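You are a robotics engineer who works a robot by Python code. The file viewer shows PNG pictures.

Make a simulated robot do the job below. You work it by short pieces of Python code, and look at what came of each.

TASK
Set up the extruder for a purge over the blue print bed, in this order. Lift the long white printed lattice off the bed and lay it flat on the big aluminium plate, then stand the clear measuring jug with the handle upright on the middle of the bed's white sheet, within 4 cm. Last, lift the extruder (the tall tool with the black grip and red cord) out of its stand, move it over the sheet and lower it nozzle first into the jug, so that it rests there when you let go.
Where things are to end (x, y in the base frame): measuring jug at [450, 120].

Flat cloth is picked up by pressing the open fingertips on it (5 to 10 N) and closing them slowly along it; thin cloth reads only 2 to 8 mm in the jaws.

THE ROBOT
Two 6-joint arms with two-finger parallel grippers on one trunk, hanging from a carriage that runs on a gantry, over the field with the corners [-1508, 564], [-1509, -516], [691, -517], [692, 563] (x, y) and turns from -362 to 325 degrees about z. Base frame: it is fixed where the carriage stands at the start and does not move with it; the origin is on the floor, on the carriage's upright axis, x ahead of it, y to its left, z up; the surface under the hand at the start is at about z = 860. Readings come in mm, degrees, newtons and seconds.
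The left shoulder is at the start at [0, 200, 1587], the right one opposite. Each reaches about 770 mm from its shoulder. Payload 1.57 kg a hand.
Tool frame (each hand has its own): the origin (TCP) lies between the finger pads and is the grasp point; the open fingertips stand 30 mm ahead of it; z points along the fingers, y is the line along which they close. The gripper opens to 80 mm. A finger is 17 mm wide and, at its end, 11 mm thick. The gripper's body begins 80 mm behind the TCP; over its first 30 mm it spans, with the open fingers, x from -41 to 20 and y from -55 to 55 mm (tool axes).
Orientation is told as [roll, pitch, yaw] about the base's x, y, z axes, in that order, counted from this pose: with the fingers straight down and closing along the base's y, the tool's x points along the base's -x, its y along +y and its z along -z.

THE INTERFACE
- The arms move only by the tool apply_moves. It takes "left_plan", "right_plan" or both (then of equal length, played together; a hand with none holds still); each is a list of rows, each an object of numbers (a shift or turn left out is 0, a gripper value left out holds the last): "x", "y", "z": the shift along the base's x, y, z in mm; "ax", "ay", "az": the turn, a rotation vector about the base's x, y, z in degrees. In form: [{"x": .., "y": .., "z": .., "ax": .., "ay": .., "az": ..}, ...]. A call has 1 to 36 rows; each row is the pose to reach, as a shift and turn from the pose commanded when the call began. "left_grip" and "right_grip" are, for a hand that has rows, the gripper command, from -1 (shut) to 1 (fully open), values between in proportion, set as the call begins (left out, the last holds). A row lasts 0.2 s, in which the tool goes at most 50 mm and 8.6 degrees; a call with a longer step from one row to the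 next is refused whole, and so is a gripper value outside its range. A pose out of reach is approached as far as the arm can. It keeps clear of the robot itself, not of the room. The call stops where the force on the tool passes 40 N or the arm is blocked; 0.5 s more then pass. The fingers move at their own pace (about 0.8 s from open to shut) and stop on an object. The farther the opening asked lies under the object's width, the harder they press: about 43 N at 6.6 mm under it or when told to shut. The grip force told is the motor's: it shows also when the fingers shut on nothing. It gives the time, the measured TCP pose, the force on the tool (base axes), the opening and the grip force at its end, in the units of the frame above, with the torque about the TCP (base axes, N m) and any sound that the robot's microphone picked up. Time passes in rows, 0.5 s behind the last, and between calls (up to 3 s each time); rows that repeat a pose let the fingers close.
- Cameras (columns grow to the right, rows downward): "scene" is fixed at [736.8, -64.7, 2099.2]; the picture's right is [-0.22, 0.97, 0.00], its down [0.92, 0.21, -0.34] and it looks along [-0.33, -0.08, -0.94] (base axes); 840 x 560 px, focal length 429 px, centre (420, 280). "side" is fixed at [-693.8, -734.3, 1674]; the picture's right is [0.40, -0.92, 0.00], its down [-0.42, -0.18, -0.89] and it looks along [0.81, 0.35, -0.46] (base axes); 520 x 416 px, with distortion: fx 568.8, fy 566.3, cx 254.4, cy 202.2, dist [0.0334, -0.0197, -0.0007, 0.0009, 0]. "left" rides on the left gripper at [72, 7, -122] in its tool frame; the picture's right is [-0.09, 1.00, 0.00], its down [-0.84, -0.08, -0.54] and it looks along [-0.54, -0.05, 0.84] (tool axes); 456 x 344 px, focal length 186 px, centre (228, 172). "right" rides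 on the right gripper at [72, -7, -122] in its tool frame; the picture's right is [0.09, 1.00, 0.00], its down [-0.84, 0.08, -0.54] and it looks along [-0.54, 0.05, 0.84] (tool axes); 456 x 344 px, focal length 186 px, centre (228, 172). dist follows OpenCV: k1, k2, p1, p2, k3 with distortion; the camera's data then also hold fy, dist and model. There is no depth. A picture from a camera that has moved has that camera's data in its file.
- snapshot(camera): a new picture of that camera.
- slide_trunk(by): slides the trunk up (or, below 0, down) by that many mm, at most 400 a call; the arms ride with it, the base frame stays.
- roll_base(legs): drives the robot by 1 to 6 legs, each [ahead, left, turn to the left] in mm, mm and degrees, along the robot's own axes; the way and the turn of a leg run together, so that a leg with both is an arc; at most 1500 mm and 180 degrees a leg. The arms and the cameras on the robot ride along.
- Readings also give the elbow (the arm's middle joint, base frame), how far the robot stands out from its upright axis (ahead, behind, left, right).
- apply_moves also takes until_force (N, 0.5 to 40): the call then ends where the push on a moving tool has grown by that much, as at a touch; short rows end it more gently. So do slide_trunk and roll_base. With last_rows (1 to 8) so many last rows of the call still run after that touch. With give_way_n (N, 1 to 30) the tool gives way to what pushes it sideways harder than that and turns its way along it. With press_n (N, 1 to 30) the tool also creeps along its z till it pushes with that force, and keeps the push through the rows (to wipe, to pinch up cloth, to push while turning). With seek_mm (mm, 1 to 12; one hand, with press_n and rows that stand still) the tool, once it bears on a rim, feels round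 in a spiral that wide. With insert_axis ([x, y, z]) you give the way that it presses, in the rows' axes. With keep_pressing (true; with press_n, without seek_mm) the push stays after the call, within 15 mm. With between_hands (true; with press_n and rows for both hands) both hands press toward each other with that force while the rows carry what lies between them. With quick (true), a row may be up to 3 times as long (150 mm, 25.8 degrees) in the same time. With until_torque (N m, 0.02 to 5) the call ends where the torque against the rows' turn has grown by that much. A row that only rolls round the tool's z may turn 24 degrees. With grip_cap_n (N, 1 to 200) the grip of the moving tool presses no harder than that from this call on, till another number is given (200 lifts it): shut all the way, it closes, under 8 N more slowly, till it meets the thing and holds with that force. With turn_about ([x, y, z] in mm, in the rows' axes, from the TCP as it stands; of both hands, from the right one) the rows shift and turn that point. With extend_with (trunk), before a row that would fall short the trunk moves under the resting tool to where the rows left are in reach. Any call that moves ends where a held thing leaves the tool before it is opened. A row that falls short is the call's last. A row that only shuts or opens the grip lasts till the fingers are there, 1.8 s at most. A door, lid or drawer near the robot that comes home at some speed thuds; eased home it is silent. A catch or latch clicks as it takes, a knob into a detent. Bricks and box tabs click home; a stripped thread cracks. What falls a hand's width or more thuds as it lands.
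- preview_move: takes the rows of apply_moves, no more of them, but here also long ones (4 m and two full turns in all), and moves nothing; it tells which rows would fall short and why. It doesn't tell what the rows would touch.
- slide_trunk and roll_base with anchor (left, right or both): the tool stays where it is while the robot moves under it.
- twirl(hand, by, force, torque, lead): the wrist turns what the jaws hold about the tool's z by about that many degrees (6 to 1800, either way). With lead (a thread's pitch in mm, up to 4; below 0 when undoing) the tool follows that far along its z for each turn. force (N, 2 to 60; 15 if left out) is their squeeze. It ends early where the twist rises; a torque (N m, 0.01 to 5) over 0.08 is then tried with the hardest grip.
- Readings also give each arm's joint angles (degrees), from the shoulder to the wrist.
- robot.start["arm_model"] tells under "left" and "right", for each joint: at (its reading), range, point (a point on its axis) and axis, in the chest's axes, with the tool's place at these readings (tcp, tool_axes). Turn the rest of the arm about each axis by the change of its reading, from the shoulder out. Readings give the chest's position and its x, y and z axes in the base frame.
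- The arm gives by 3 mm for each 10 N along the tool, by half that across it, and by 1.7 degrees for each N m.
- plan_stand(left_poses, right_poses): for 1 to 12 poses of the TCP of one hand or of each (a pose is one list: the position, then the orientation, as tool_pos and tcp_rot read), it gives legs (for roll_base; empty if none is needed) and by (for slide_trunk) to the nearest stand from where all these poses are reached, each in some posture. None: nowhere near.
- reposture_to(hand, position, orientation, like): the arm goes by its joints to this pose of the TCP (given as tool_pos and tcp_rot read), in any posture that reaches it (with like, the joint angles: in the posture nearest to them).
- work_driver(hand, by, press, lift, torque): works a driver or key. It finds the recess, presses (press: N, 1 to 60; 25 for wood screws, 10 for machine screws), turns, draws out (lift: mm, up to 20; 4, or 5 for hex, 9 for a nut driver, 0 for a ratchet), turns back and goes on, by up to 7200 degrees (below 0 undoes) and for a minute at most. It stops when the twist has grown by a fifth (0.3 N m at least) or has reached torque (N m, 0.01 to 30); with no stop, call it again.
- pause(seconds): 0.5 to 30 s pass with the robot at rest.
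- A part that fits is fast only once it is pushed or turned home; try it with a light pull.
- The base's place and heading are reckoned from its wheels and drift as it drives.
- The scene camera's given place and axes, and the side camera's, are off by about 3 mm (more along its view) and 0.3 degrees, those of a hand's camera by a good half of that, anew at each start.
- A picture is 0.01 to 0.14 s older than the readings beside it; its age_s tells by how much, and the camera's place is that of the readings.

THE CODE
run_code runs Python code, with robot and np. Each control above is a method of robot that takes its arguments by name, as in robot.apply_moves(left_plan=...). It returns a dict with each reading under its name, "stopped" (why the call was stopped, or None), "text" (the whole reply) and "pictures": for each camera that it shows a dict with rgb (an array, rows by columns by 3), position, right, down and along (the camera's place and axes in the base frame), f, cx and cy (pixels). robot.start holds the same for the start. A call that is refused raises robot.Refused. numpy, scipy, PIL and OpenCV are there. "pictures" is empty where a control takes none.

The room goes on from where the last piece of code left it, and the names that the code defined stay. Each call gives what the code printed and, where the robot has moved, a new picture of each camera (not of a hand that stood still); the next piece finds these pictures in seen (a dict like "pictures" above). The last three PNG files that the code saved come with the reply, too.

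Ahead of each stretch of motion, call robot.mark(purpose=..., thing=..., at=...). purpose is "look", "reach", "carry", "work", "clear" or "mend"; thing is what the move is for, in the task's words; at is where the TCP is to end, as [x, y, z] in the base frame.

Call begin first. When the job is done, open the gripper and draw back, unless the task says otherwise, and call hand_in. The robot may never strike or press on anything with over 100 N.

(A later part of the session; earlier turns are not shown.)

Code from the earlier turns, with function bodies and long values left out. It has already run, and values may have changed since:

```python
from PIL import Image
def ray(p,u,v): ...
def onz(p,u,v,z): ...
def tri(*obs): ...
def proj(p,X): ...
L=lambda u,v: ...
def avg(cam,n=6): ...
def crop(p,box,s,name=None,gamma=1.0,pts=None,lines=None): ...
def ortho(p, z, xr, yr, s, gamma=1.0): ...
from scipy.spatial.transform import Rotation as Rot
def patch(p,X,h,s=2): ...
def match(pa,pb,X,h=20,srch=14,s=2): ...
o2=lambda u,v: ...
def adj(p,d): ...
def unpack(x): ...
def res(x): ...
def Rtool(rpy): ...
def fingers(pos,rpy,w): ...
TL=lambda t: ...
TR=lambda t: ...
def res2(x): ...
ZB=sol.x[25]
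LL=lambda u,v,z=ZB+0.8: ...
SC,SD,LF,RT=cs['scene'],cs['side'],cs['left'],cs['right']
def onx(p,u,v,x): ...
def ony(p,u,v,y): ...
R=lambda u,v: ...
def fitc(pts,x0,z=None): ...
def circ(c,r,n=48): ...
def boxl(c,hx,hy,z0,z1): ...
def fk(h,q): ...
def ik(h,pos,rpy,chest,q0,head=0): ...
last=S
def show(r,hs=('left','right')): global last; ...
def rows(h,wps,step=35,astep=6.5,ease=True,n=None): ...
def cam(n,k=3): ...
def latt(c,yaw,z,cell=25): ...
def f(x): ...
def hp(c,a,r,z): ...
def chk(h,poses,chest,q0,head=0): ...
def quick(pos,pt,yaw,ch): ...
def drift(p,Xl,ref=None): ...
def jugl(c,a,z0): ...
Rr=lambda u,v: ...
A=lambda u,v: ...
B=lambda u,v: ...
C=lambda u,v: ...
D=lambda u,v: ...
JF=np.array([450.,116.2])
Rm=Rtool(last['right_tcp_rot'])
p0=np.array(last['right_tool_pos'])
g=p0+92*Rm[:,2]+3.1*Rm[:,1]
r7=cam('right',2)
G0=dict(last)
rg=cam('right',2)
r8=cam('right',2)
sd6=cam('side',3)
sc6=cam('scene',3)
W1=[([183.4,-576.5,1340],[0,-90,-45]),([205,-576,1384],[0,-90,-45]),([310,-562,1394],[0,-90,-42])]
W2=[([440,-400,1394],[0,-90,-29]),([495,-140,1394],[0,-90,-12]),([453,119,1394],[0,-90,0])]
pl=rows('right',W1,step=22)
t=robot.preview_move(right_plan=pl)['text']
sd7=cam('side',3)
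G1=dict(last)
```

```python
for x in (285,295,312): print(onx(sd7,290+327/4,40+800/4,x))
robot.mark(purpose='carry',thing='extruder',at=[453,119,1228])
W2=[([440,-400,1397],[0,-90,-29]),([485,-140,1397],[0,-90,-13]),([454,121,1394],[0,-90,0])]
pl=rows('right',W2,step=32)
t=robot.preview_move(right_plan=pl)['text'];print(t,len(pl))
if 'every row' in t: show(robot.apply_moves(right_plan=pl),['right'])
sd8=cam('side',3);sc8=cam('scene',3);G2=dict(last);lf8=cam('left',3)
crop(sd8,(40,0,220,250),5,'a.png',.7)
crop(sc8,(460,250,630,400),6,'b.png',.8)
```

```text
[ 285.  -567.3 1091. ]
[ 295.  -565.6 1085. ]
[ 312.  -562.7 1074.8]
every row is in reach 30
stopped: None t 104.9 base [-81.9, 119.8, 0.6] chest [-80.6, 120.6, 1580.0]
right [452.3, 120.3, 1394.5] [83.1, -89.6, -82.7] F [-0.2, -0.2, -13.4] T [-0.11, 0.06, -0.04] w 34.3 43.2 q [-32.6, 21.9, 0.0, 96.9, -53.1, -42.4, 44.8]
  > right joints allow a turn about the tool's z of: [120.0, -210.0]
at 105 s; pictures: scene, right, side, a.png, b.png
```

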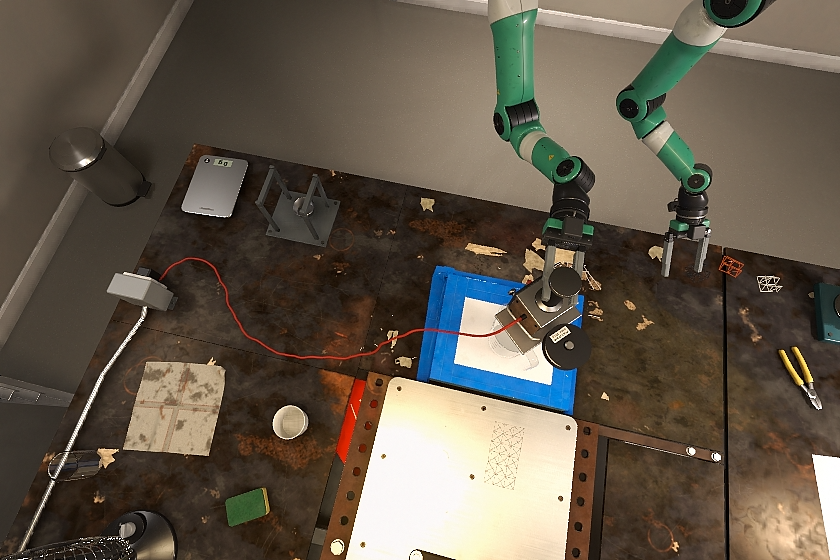

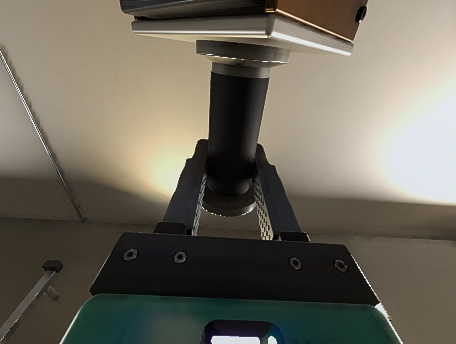

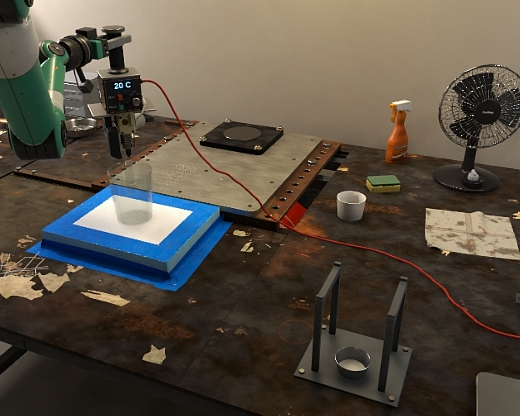

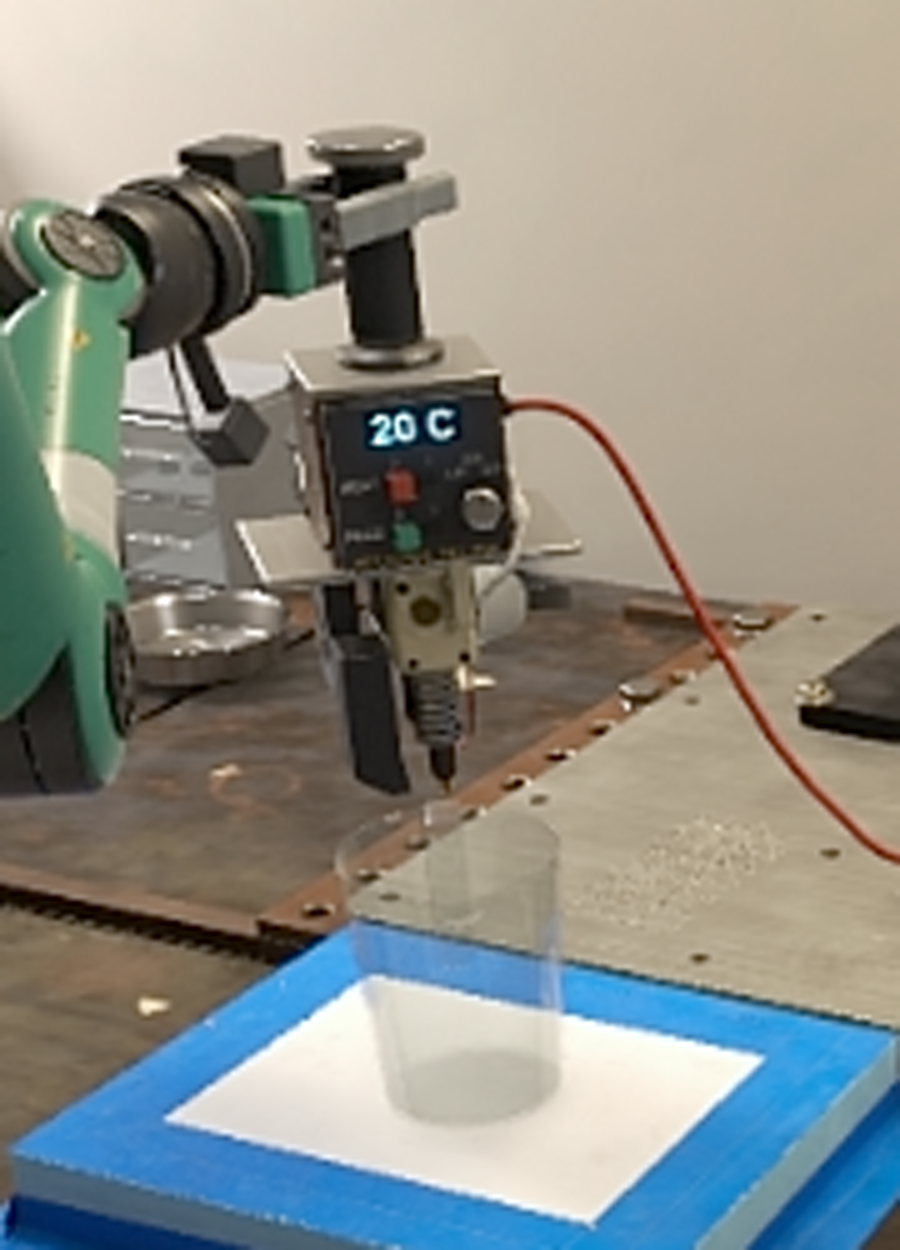

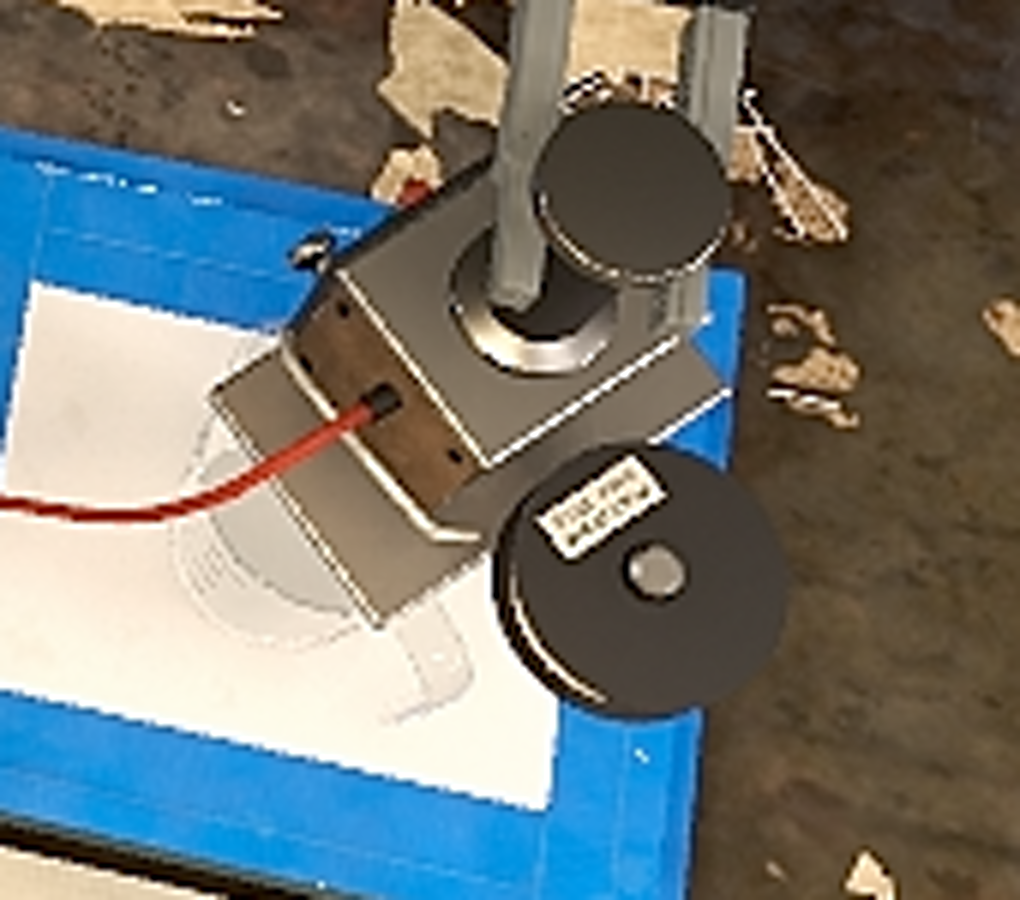

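```python
D8=lambda u,v:(sd8,40+u/5,v/5);C8=lambda u,v:(sc8,460+u/6,250+v/6)
cap=tri(D8(366,137),C8(636,187));print('cap',cap)
print('box -x-y',tri(D8(500,373),C8(337,270)),'box +x-y',tri(D8(473,336),C8(488,465)))
print('flange -x-y',tri(D8(582,545),C8(211,393)),'+x-y',tri(D8(538,489),C8(378,628)),'+x+y',tri(D8(233,521),C8(730,389)))
print('collar',tri(D8(389,350),C8(535,292)))
def toE(p,pos,Rw):
    q=dict(p);q['position']=Rw.T@(p['position']-pos)
    for k in('right','down','along'): q[k]=Rw.T@p[k]
    return q
Rg=Rtool(G0['right_tcp_rot'])
E0=toE(SD,np.array(G0['right_tool_pos']),np.eye(3))
E1=toE(sd7,np.array(G1['right_tool_pos']),Rtool(G1['right_tcp_rot'])@Rg.T)
R2=Rtool(G2['right_tcp_rot'])@Rg.T;print(Rot.from_matrix(R2).as_euler('xyz',degrees=True))
E2=toE(sd8,cap[0]-[0,0,27],R2)
for nm,a,b,c in (('nozzle',(319,855),(327,800),(448,794)),('duct front out',(195,807),(233,763),(357,781)),('duct front in',(255,846),(283,790),(412,793)),('screw lo L',(290,711),(310,668),(413,664)),('screw lo R',(360,729),(365,677),(465,658))):
    X,e=tri((E0,290+a[0]/5,180+a[1]/5),(E1,290+b[0]/4,40+b[1]/4),(E2,40+c[0]/5,c[1]/5));Wd=R2@X+cap[0]-[0,0,27]
    print(nm,X,e,'world',Wd.round(1),'r from jug',np.linalg.norm(Wd[:2]-JF).round(1))
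crop(lf8,(0,120,100,344),5,'a.png',.7)
crop(sd8,(85,95,170,235),9,'b.png',.7,lines=jugl(JF,38,ZB)[:2])
```

```text
cap (array([ 453.2,  119.6, 1421.5]), [0.6, 0.6])
box -x-y (array([ 456.9,   59.1, 1314.4]), [0.0, 0.0]) box +x-y (array([ 511. ,  112.6, 1315.2]), [1.7, 1.7])
flange -x-y (array([ 479.5,   36.3, 1224.3]), [0.6, 0.6]) +x-y (array([ 548.3,  105.5, 1225.5]), [0.1, 0.1]) +x+y (array([ 437.5,  215.1, 1225.7]), [1.5, 1.5])
collar (array([ 452.8,  120. , 1320.5]), [0.4, 0.4])
[ 0.40532515 -0.28801164 45.69907219]
nozzle [ -24.    -1.9 -301.3] [1.6, 1.4, 0.8] world [ 437.3  103.7 1093.1] r from jug 17.8
duct front out [ -37.5   44.3 -282. ] [1.3, 1.6, 0.6] world [ 394.9  126.1 1112.6] r from jug 56.0
duct front in [ -40.3   18.7 -290.8] [2.1, 1.6, 0.6] world [ 411.2  106.3 1103.6] r from jug 40.0
screw lo L [ -40.8   10.9 -221.9] [1.1, 1.1, 0.4] world [ 416.6   99.9 1172.5] r from jug 37.2
screw lo R [ -40.3  -15.  -222.3] [1.1, 1.0, 0.5] world [ 435.4   82.2 1171.9] r from jug 37.0
at 105 s; pictures: a.png, b.png
```

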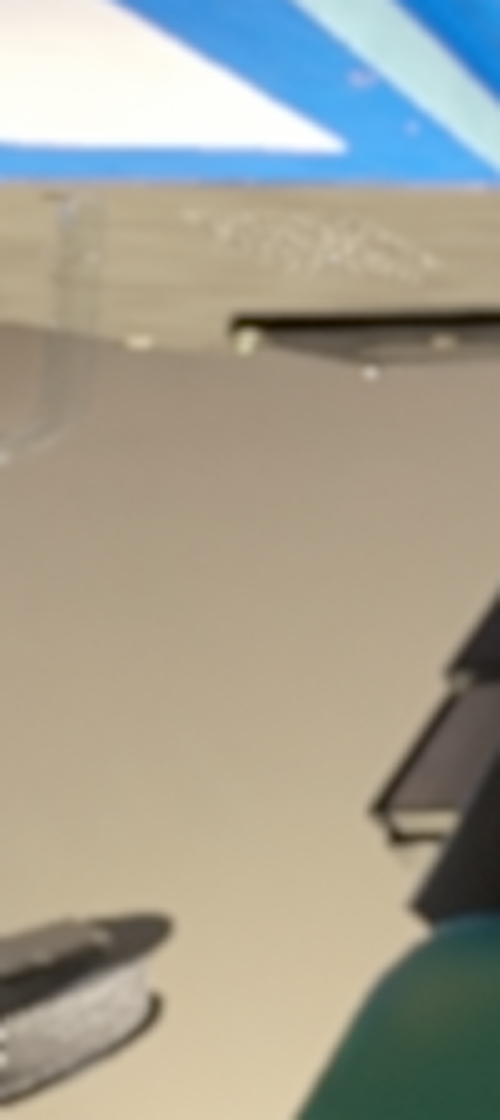

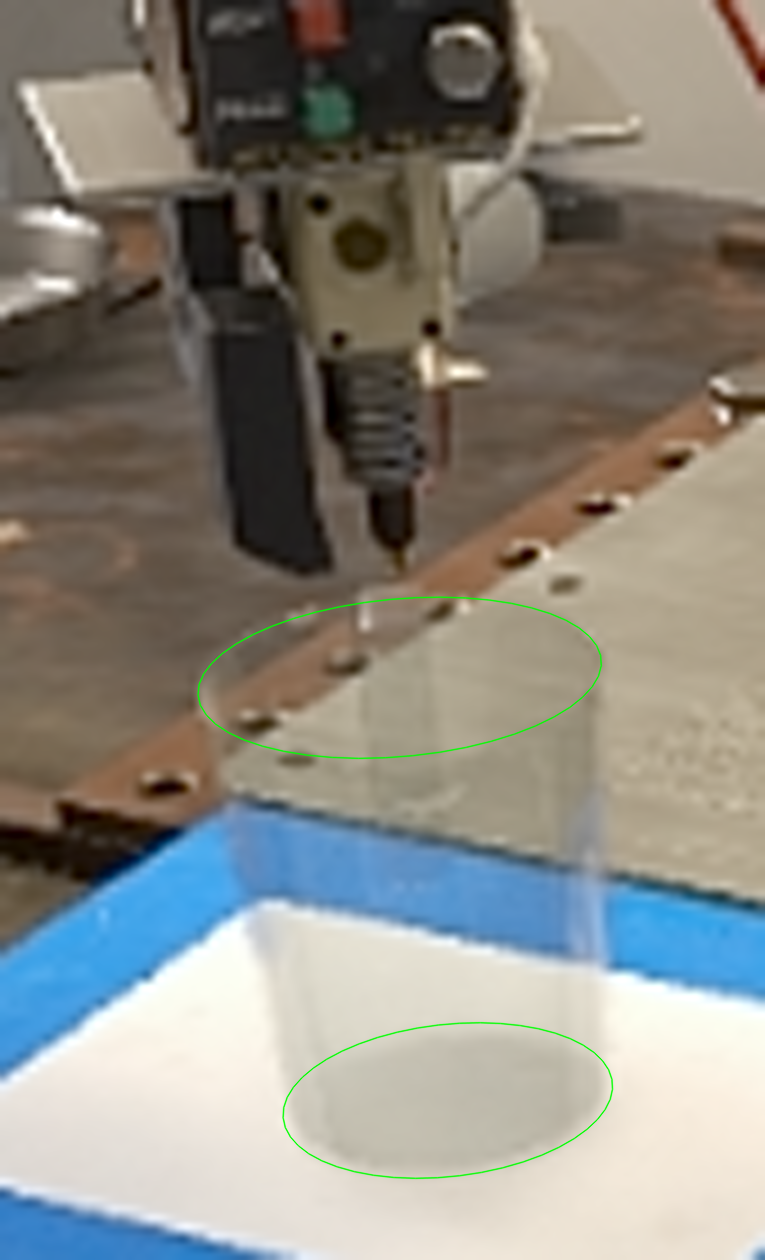

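```python
robot.mark(purpose='carry',thing='extruder',at=[463,119,1227])
pl=[dict(x=10.5*a,y=-1.2*a,z=-z,ax=-.3*a) for a,z in ((.25,5),(.6,14),(.9,26),(1,40),(1,54),(1,68),(1,82),(1,94),(1,100))]
print(robot.preview_move(right_plan=pl+[dict(x=10.5,y=-1.2,z=-175)])['text'])
show(robot.apply_moves(right_plan=pl),['right'])
sd9=cam('side',3);sc9=cam('scene',3)
crop(sd9,(75,60,185,235),7,'a.png',.7,lines=jugl(JF,38,ZB)[:2])
crop(sc9,(460,260,600,400),7,'b.png',.8,lines=jugl(JF,38,ZB)[:2])
```

```text
every row is in reach
stopped: None t 107.3 base [-81.9, 119.8, 0.6] chest [-81.4, 120.7, 1579.9]
right [462.9, 123.0, 1300.7] [98.2, -86.8, -98.0] F [0.9, 2.5, 1.8] T [1.42, -0.07, -0.06] w 34.6 43.4 q [-32.0, 20.8, 0.0, 75.1, -81.6, -32.5, 83.0]
  > right joints allow a turn about the tool's z of: [90.0, -250.0]
at 107 s; pictures: scene, right, side, a.png, b.png
```

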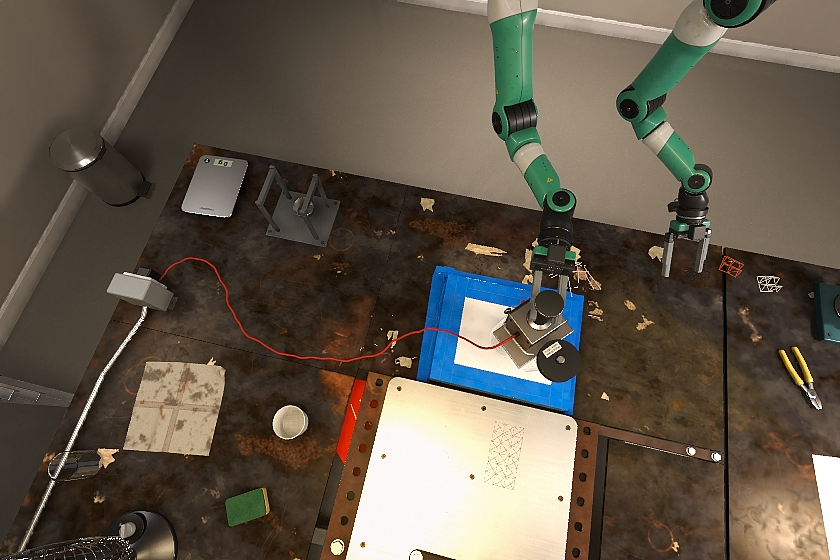

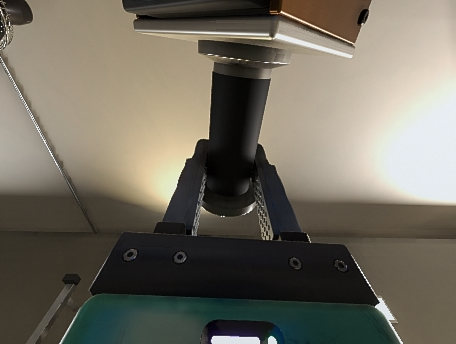

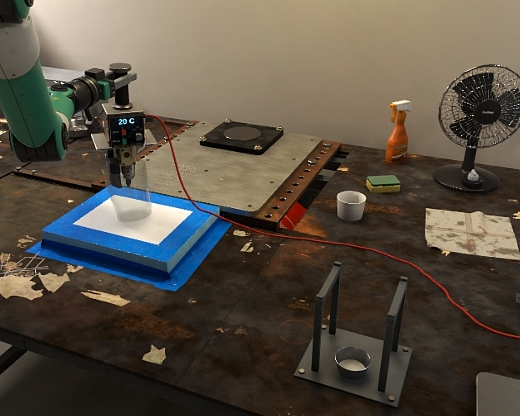

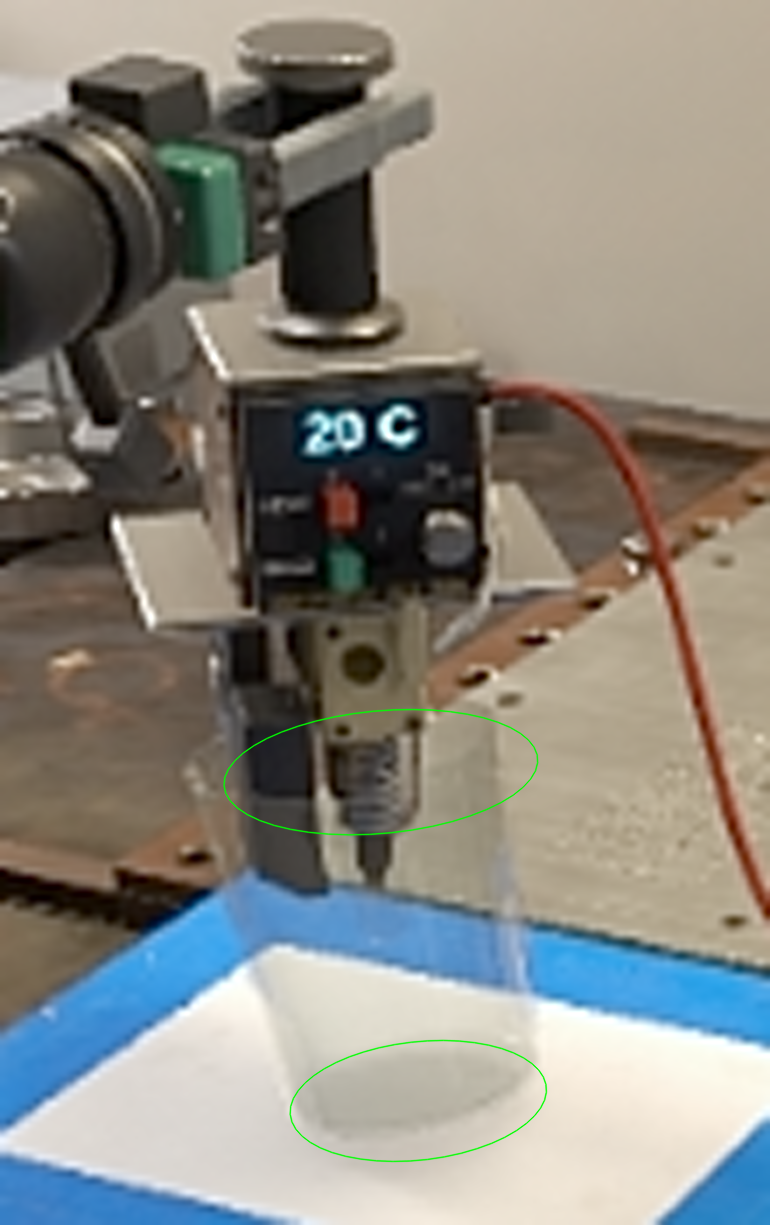

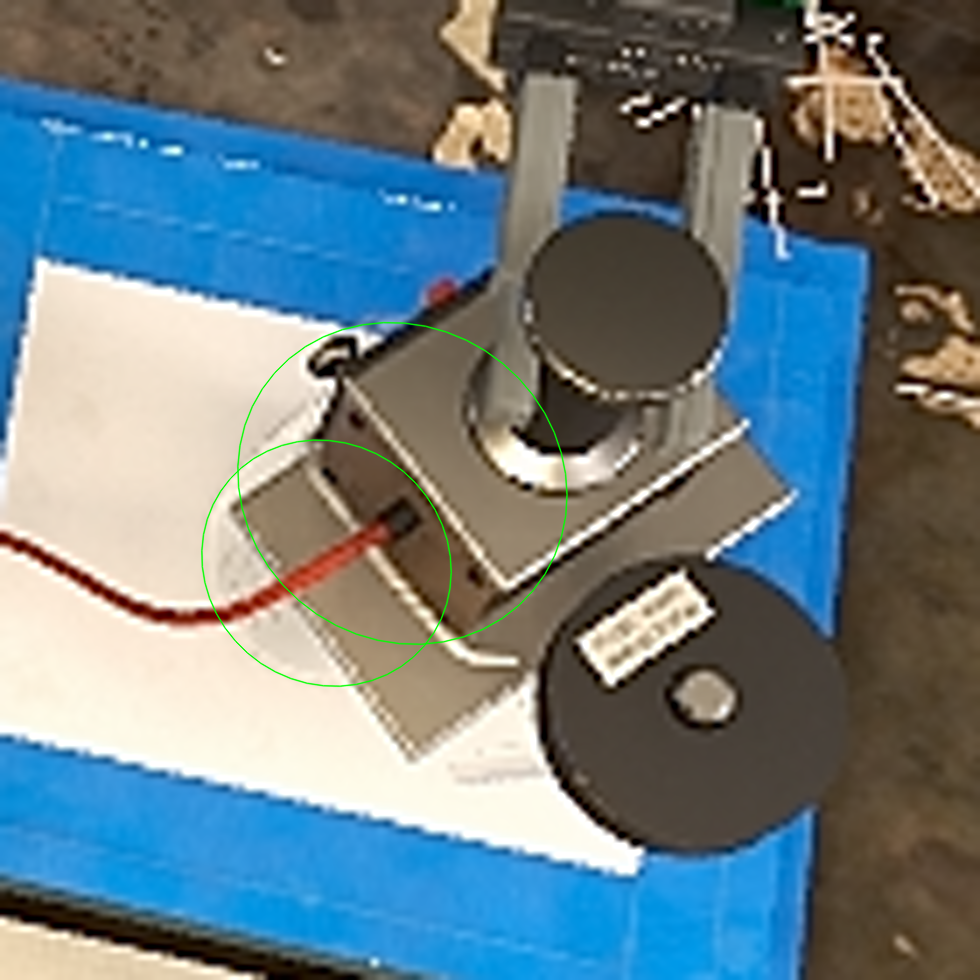

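```python
G3=dict(last)
for u,v in [(468,740),(480,775),(500,792),(505,760),(490,715)]:
    print((u,v),[ (ony(sc6,235+u/8,115+v/8,-576.5+yy)-[183,-576.5,1240]).round() for yy in (28,44)])
crop(sc6,(280,190,320,225),24,'a.png',0.6)
lf9=cam('left',3)
Image.fromarray(np.hstack([crop(p,(0,120,70,344),5,None,.7)[::-1,::-1] for p in (lf8,lf9)])).save('b.png')
Image.fromarray(np.hstack([crop(sd9,(95,135,160,230),10,None,.6),crop(sd8,(90,105,155,200),10,None,.5)])).save('c.png')
```

```text
(468, 740) [array([  50.,   28., -216.]), array([  67.,   44., -181.])]
(480, 775) [array([  53.,   28., -236.]), array([  70.,   44., -199.])]
(500, 792) [array([  49.,   28., -257.]), array([  66.,   44., -220.])]
(505, 760) [array([  38.,   28., -251.]), array([  55.,   44., -215.])]
(490, 715) [array([  34.,   28., -226.]), array([  51.,   44., -190.])]
at 107 s; pictures: a.png, b.png, c.png
```

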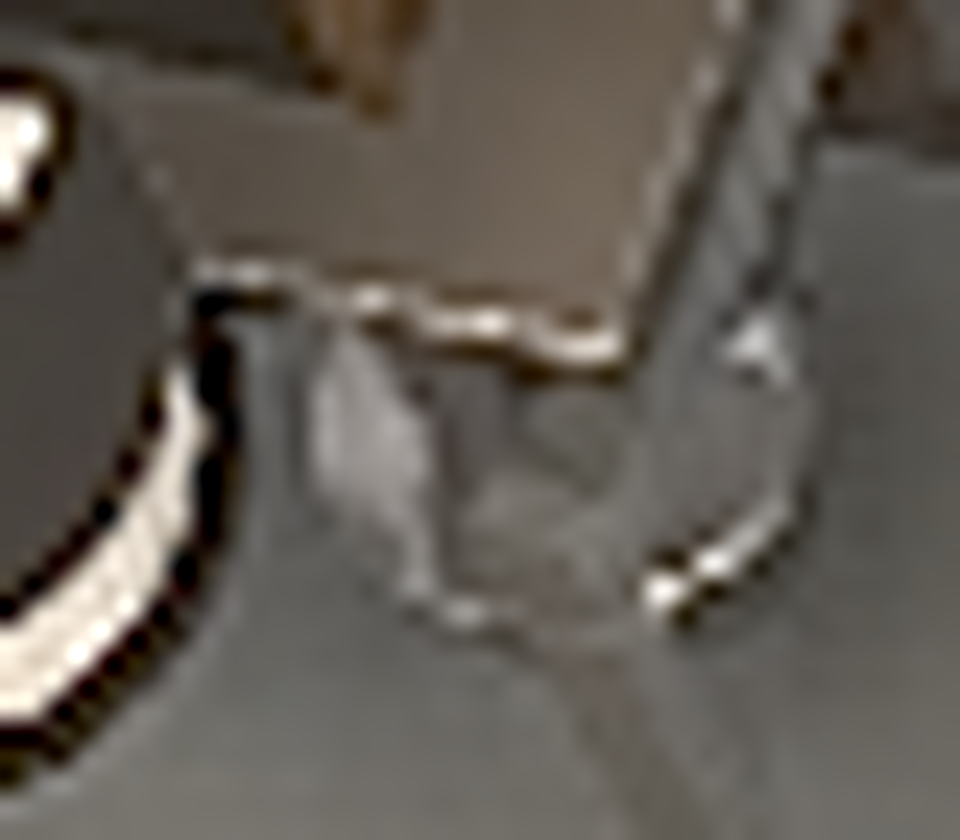

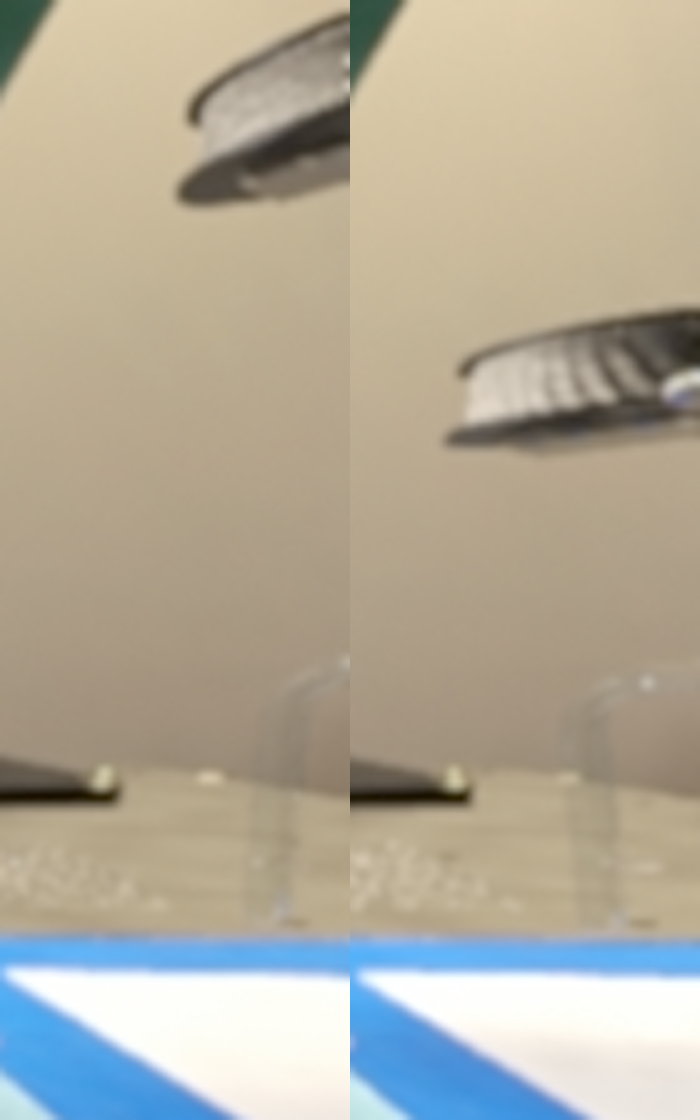

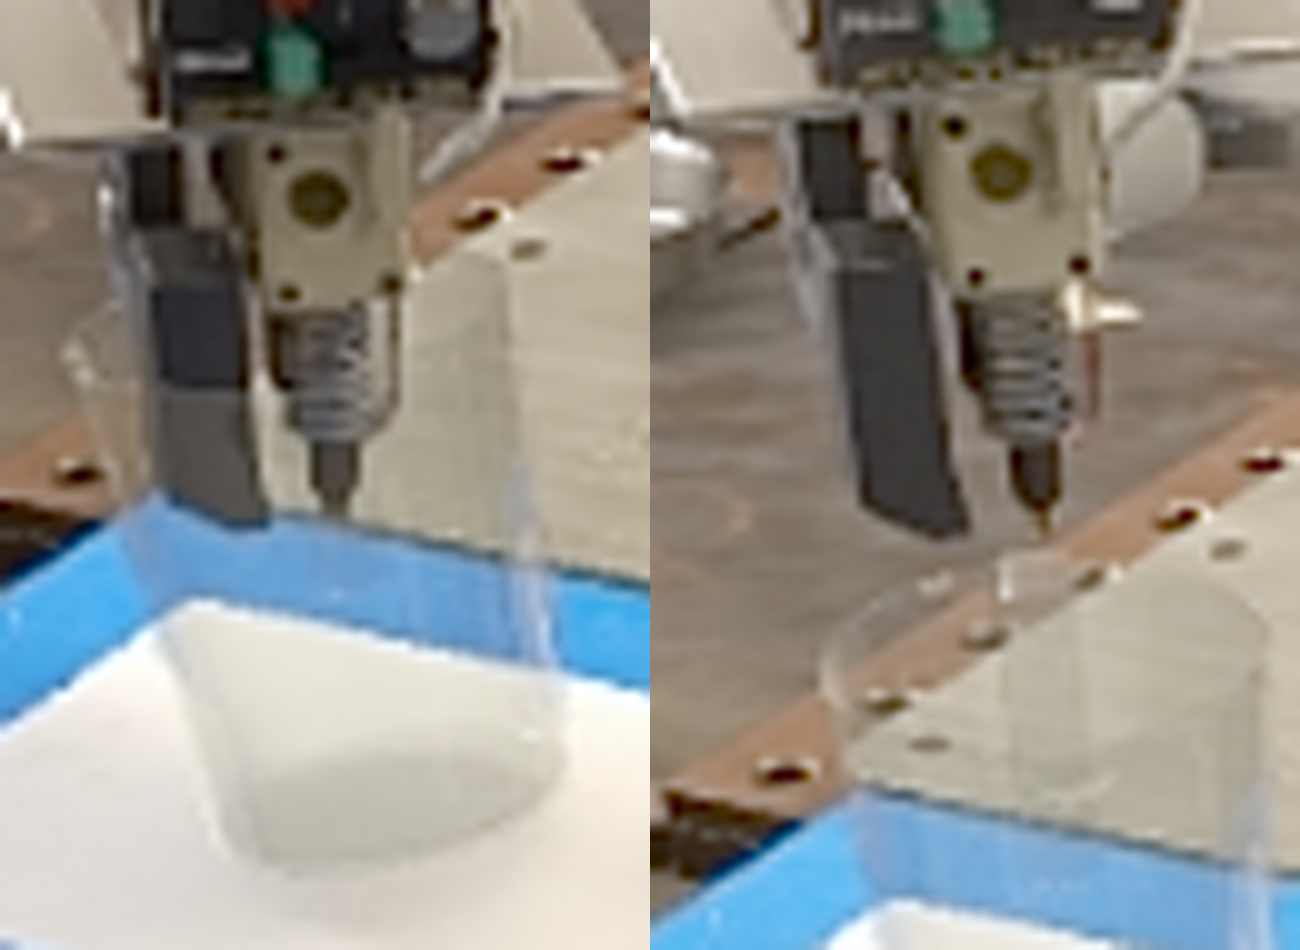

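```python
robot.mark(purpose='mend',thing='extruder',at=[463,119,1316])
show(robot.apply_moves(right_plan=[dict(z=z) for z in (1.5,3,4.5,6,7.5,9,10.5,12,14,17,21)]),['right'])
sd10=cam('side',3);sc10=cam('scene',3);G4=dict(last)
crop(sd10,(75,55,185,235),7,'a.png',.7,lines=jugl(JF,38,ZB)[:2])
crop(sc10,(460,260,600,400),7,'b.png',.8,lines=jugl(JF,38,ZB)[:2])
chk('left',[([260,420,1040],[0,-45,-5]),([320,320,1040],[0,-44,-25])],last['chest position'],last['left_joint angles'])
```

```text
stopped: None t 110.3 base [-81.9, 119.8, 0.6] chest [-80.0, 119.5, 1581.1]
right [463.2, 121.2, 1315.9] [178.6, -89.7, -178.6] F [-0.2, 0.0, -12.6] T [-0.12, 0.05, -0.05] w 34.4 42.5 q [-31.7, 20.4, 0.0, 79.5, -74.9, -33.1, 72.0]
  > right joints allow a turn about the tool's z of: [100.0, -240.0]
left chest [-80.0, 119.5, 1581.1] 0
   [ 260  420 1040] [0, -45, -5] [ 32.  -8.  87.  36. -47. -55.] 0.0
   [ 320  320 1040] [0, -44, -25] [ 15.   2.  77.  36. -48. -57.] 0.0
at 110 s; pictures: scene, right, side, a.png, b.png
```

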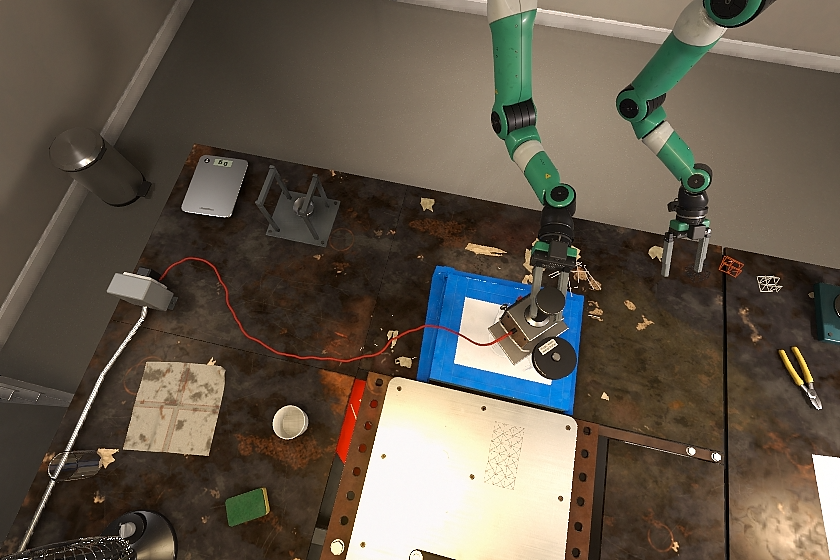

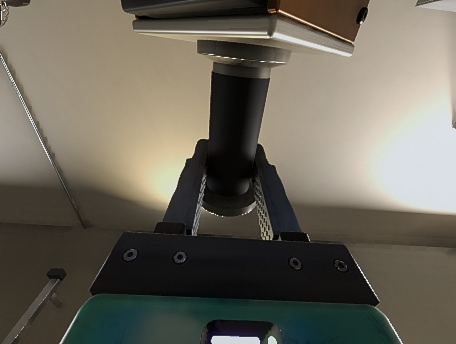

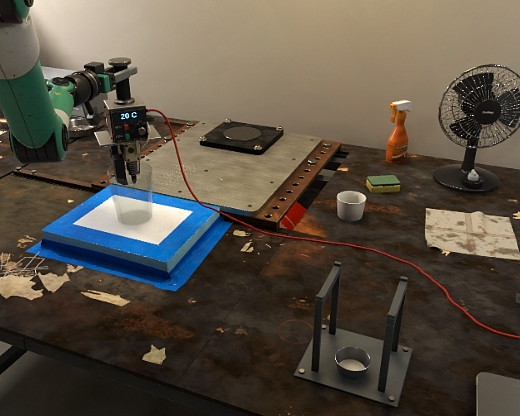

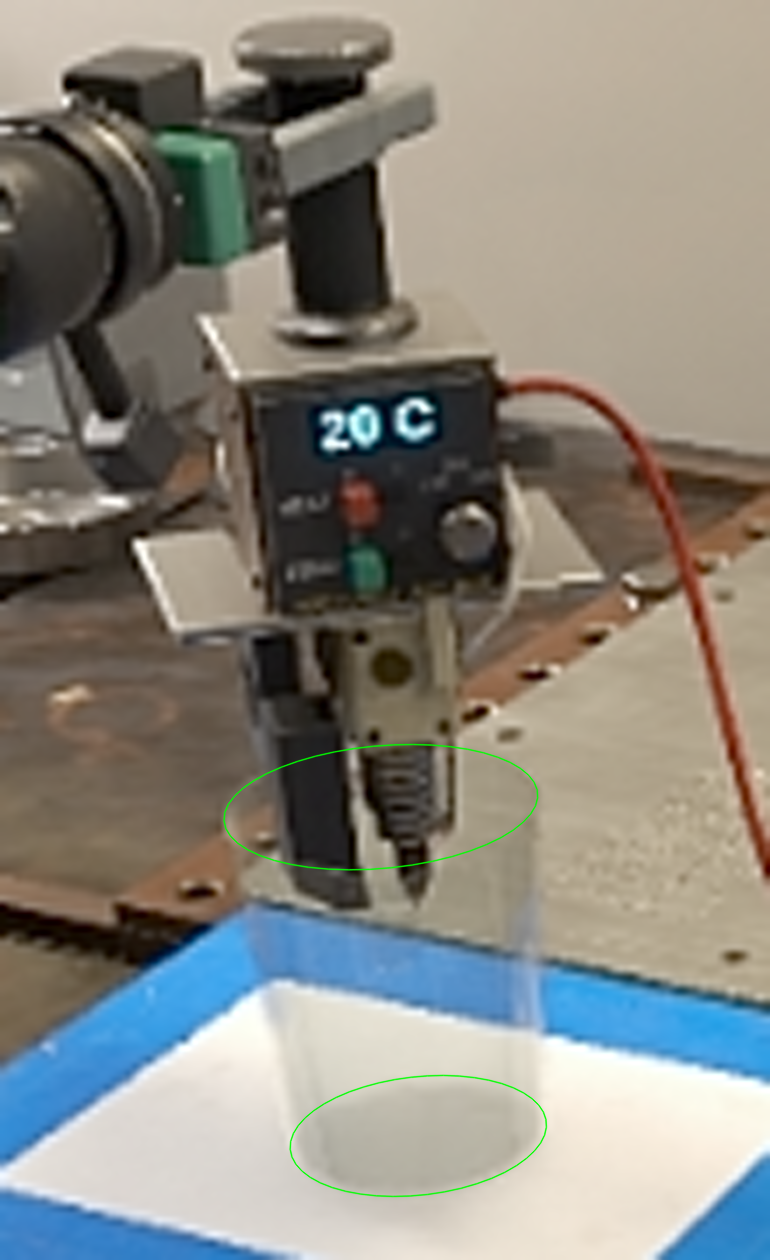

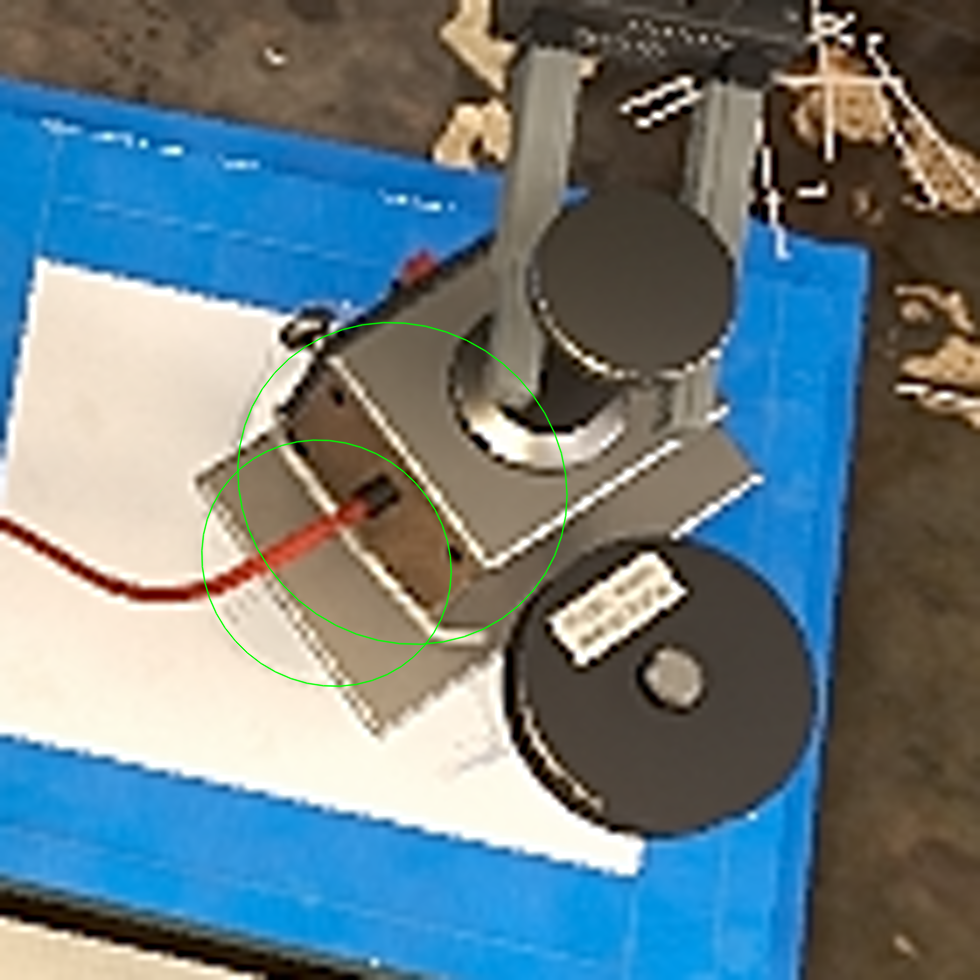

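```python
robot.mark(purpose='look',thing='extruder',at=[345,315,1040])
pl=rows('left',[([345,315,1040],[0,-46,-14])],step=34)
t=robot.preview_move(left_plan=pl)['text'];print(t)
if 'every row' in t: show(robot.apply_moves(left_plan=pl))
lf10=cam('left',8)
crop(lf10,(30,30,200,280),5,'a.png',.5)
crop(lf10,(30,30,200,280),5,'b.png',.5,lines=jugl(JF,38,ZB))
```

```text
every row is in reach
stopped: None t 113.6 base [-81.9, 119.8, 0.6] chest [-80.0, 119.5, 1581.1]
left [349.1, 318.0, 1039.3] [0.1, -46.0, -14.1] F [0.2, 0.3, 0.0] T [-0.02, 0.0, 0.02] w 80.0 0.1 q [7.0, 3.8, 0.0, 73.6, 26.0, -36.2, -36.7]
right [463.2, 121.4, 1315.8] [-172.4, -90.0, 172.6] F [0.8, -0.1, -13.1] T [-0.11, 0.09, 0.03] w 34.4 43.2 q [-31.7, 20.4, 0.0, 79.5, -74.7, -33.2, 71.8]
  > left joints allow a turn about the tool's z of: [130.0, -210.0]
at 114 s; pictures: scene, right, left, side, a.png, b.png
```

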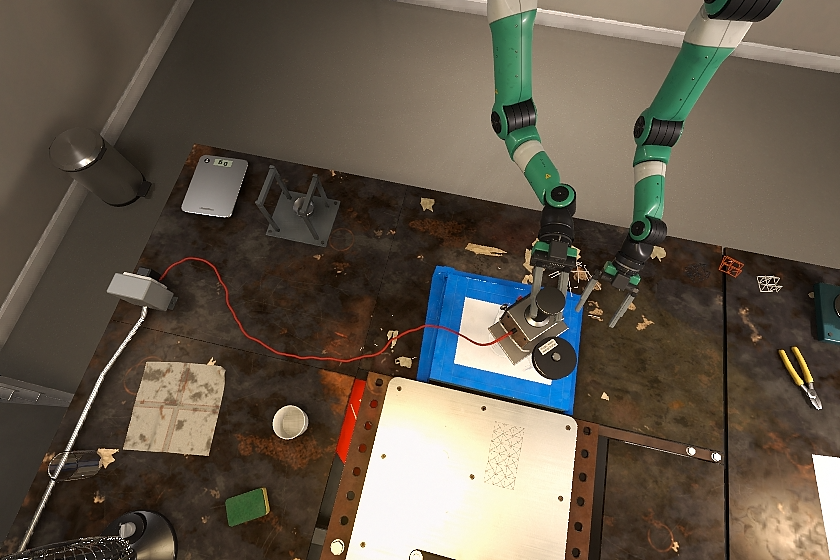

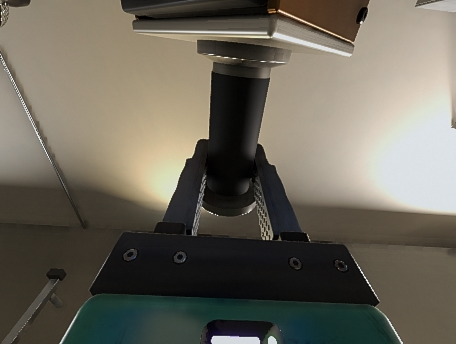

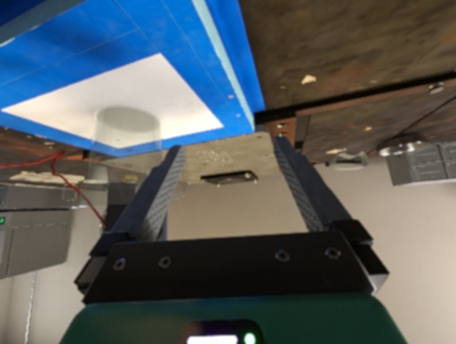

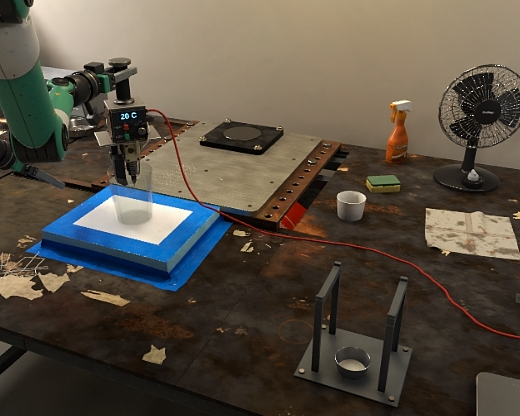

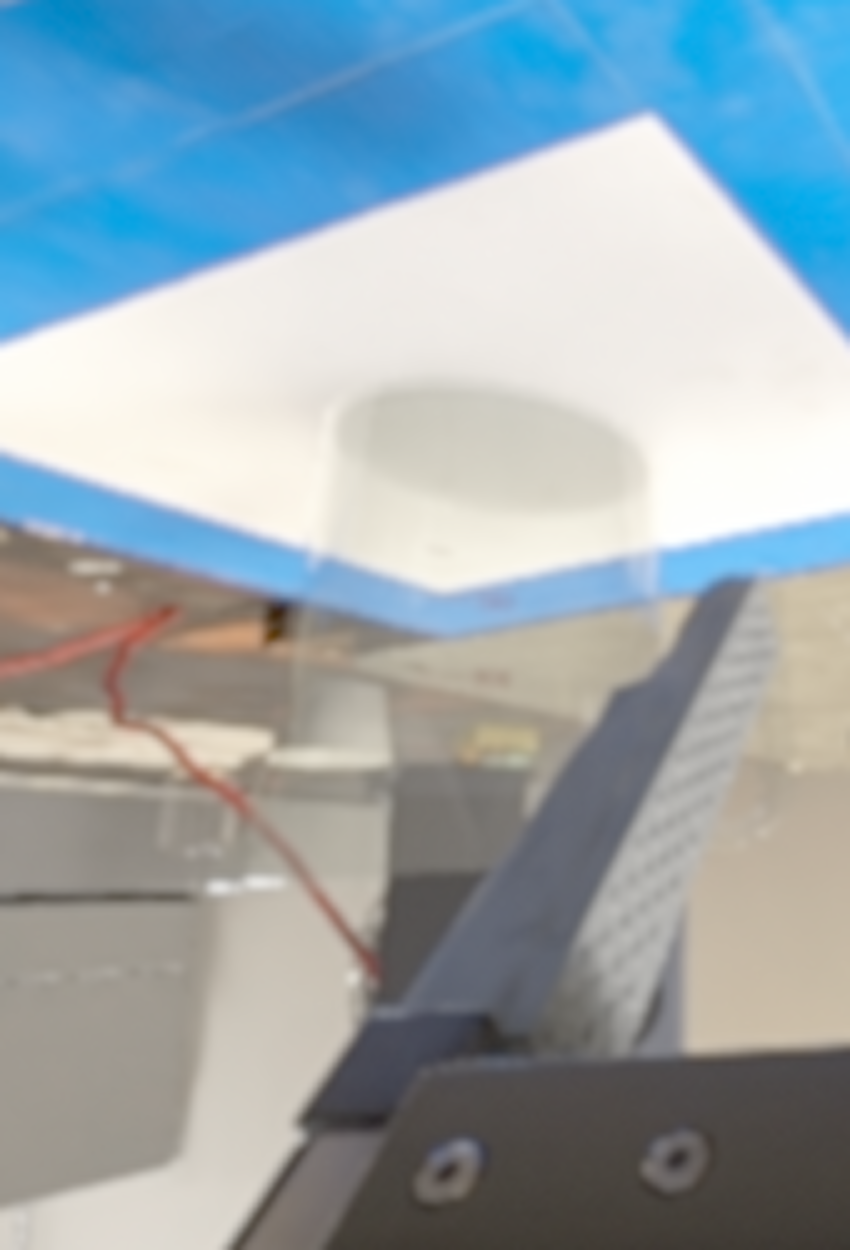

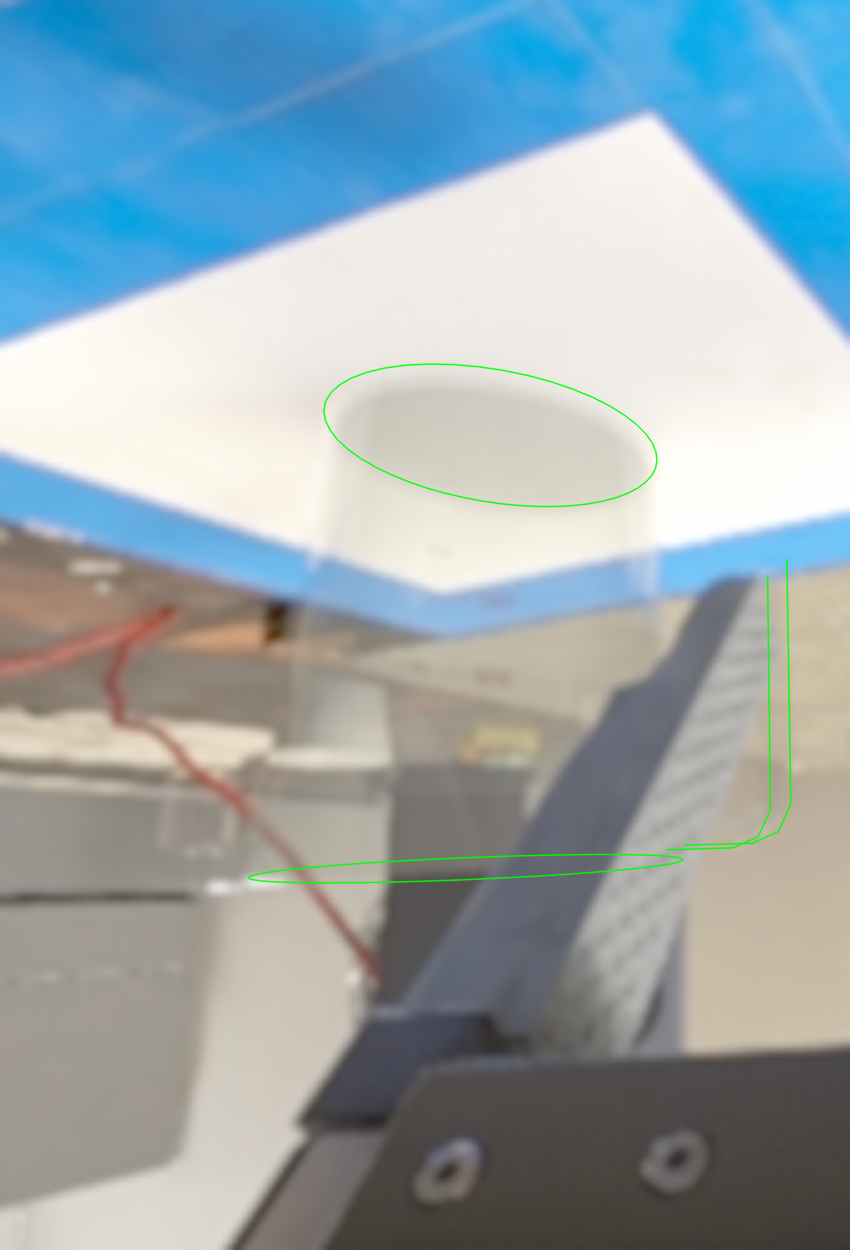

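```python
show(robot.apply_moves(left_plan=[{}],left_grip=-0.65),['left'])
lf10=cam('left',8)
crop(lf10,(60,140,200,250),9,'a.png',.5)
D8=lambda u,v:(sd10,75+u/7,55+v/7);C8=lambda u,v:(sc10,460+u/7,260+v/7)
print('cap',tri(D8(313,40),C8(634,281)))
f1=tri(D8(603,578),C8(194,486));f2=tri(D8(545,490),C8(380,738));f3=tri(D8(132,539),C8(763,479));print(f1,f2,f3)
```

```text
stopped: None t 118.4 base [-81.9, 119.8, 0.6] chest [-80.0, 119.5, 1581.1]
left [348.2, 317.9, 1040.3] [-0.2, -45.8, -13.8] F [-0.3, 0.2, 0.2] T [0.04, -0.01, -0.04] w 14.2 0.1 q [7.2, 3.9, 0.0, 73.6, 26.2, -36.7, -36.7]
  > left_mean force: [-0.06, 0.0, -0.1]
  > right_mean force: [-0.05, 0.03, -12.87]
  > left joints allow a turn about the tool's z of: [130.0, -210.0]
cap (array([ 462.5,  118.2, 1341.1]), [0.2, 0.2])
(array([ 491. ,   35.5, 1143.7]), [0.5, 0.5]) (array([ 559.3,  104.8, 1146.1]), [0.7, 0.7]) (array([ 449. ,  214.8, 1146.7]), [0.9, 0.9])
at 118 s; pictures: scene, left, side, a.png
```

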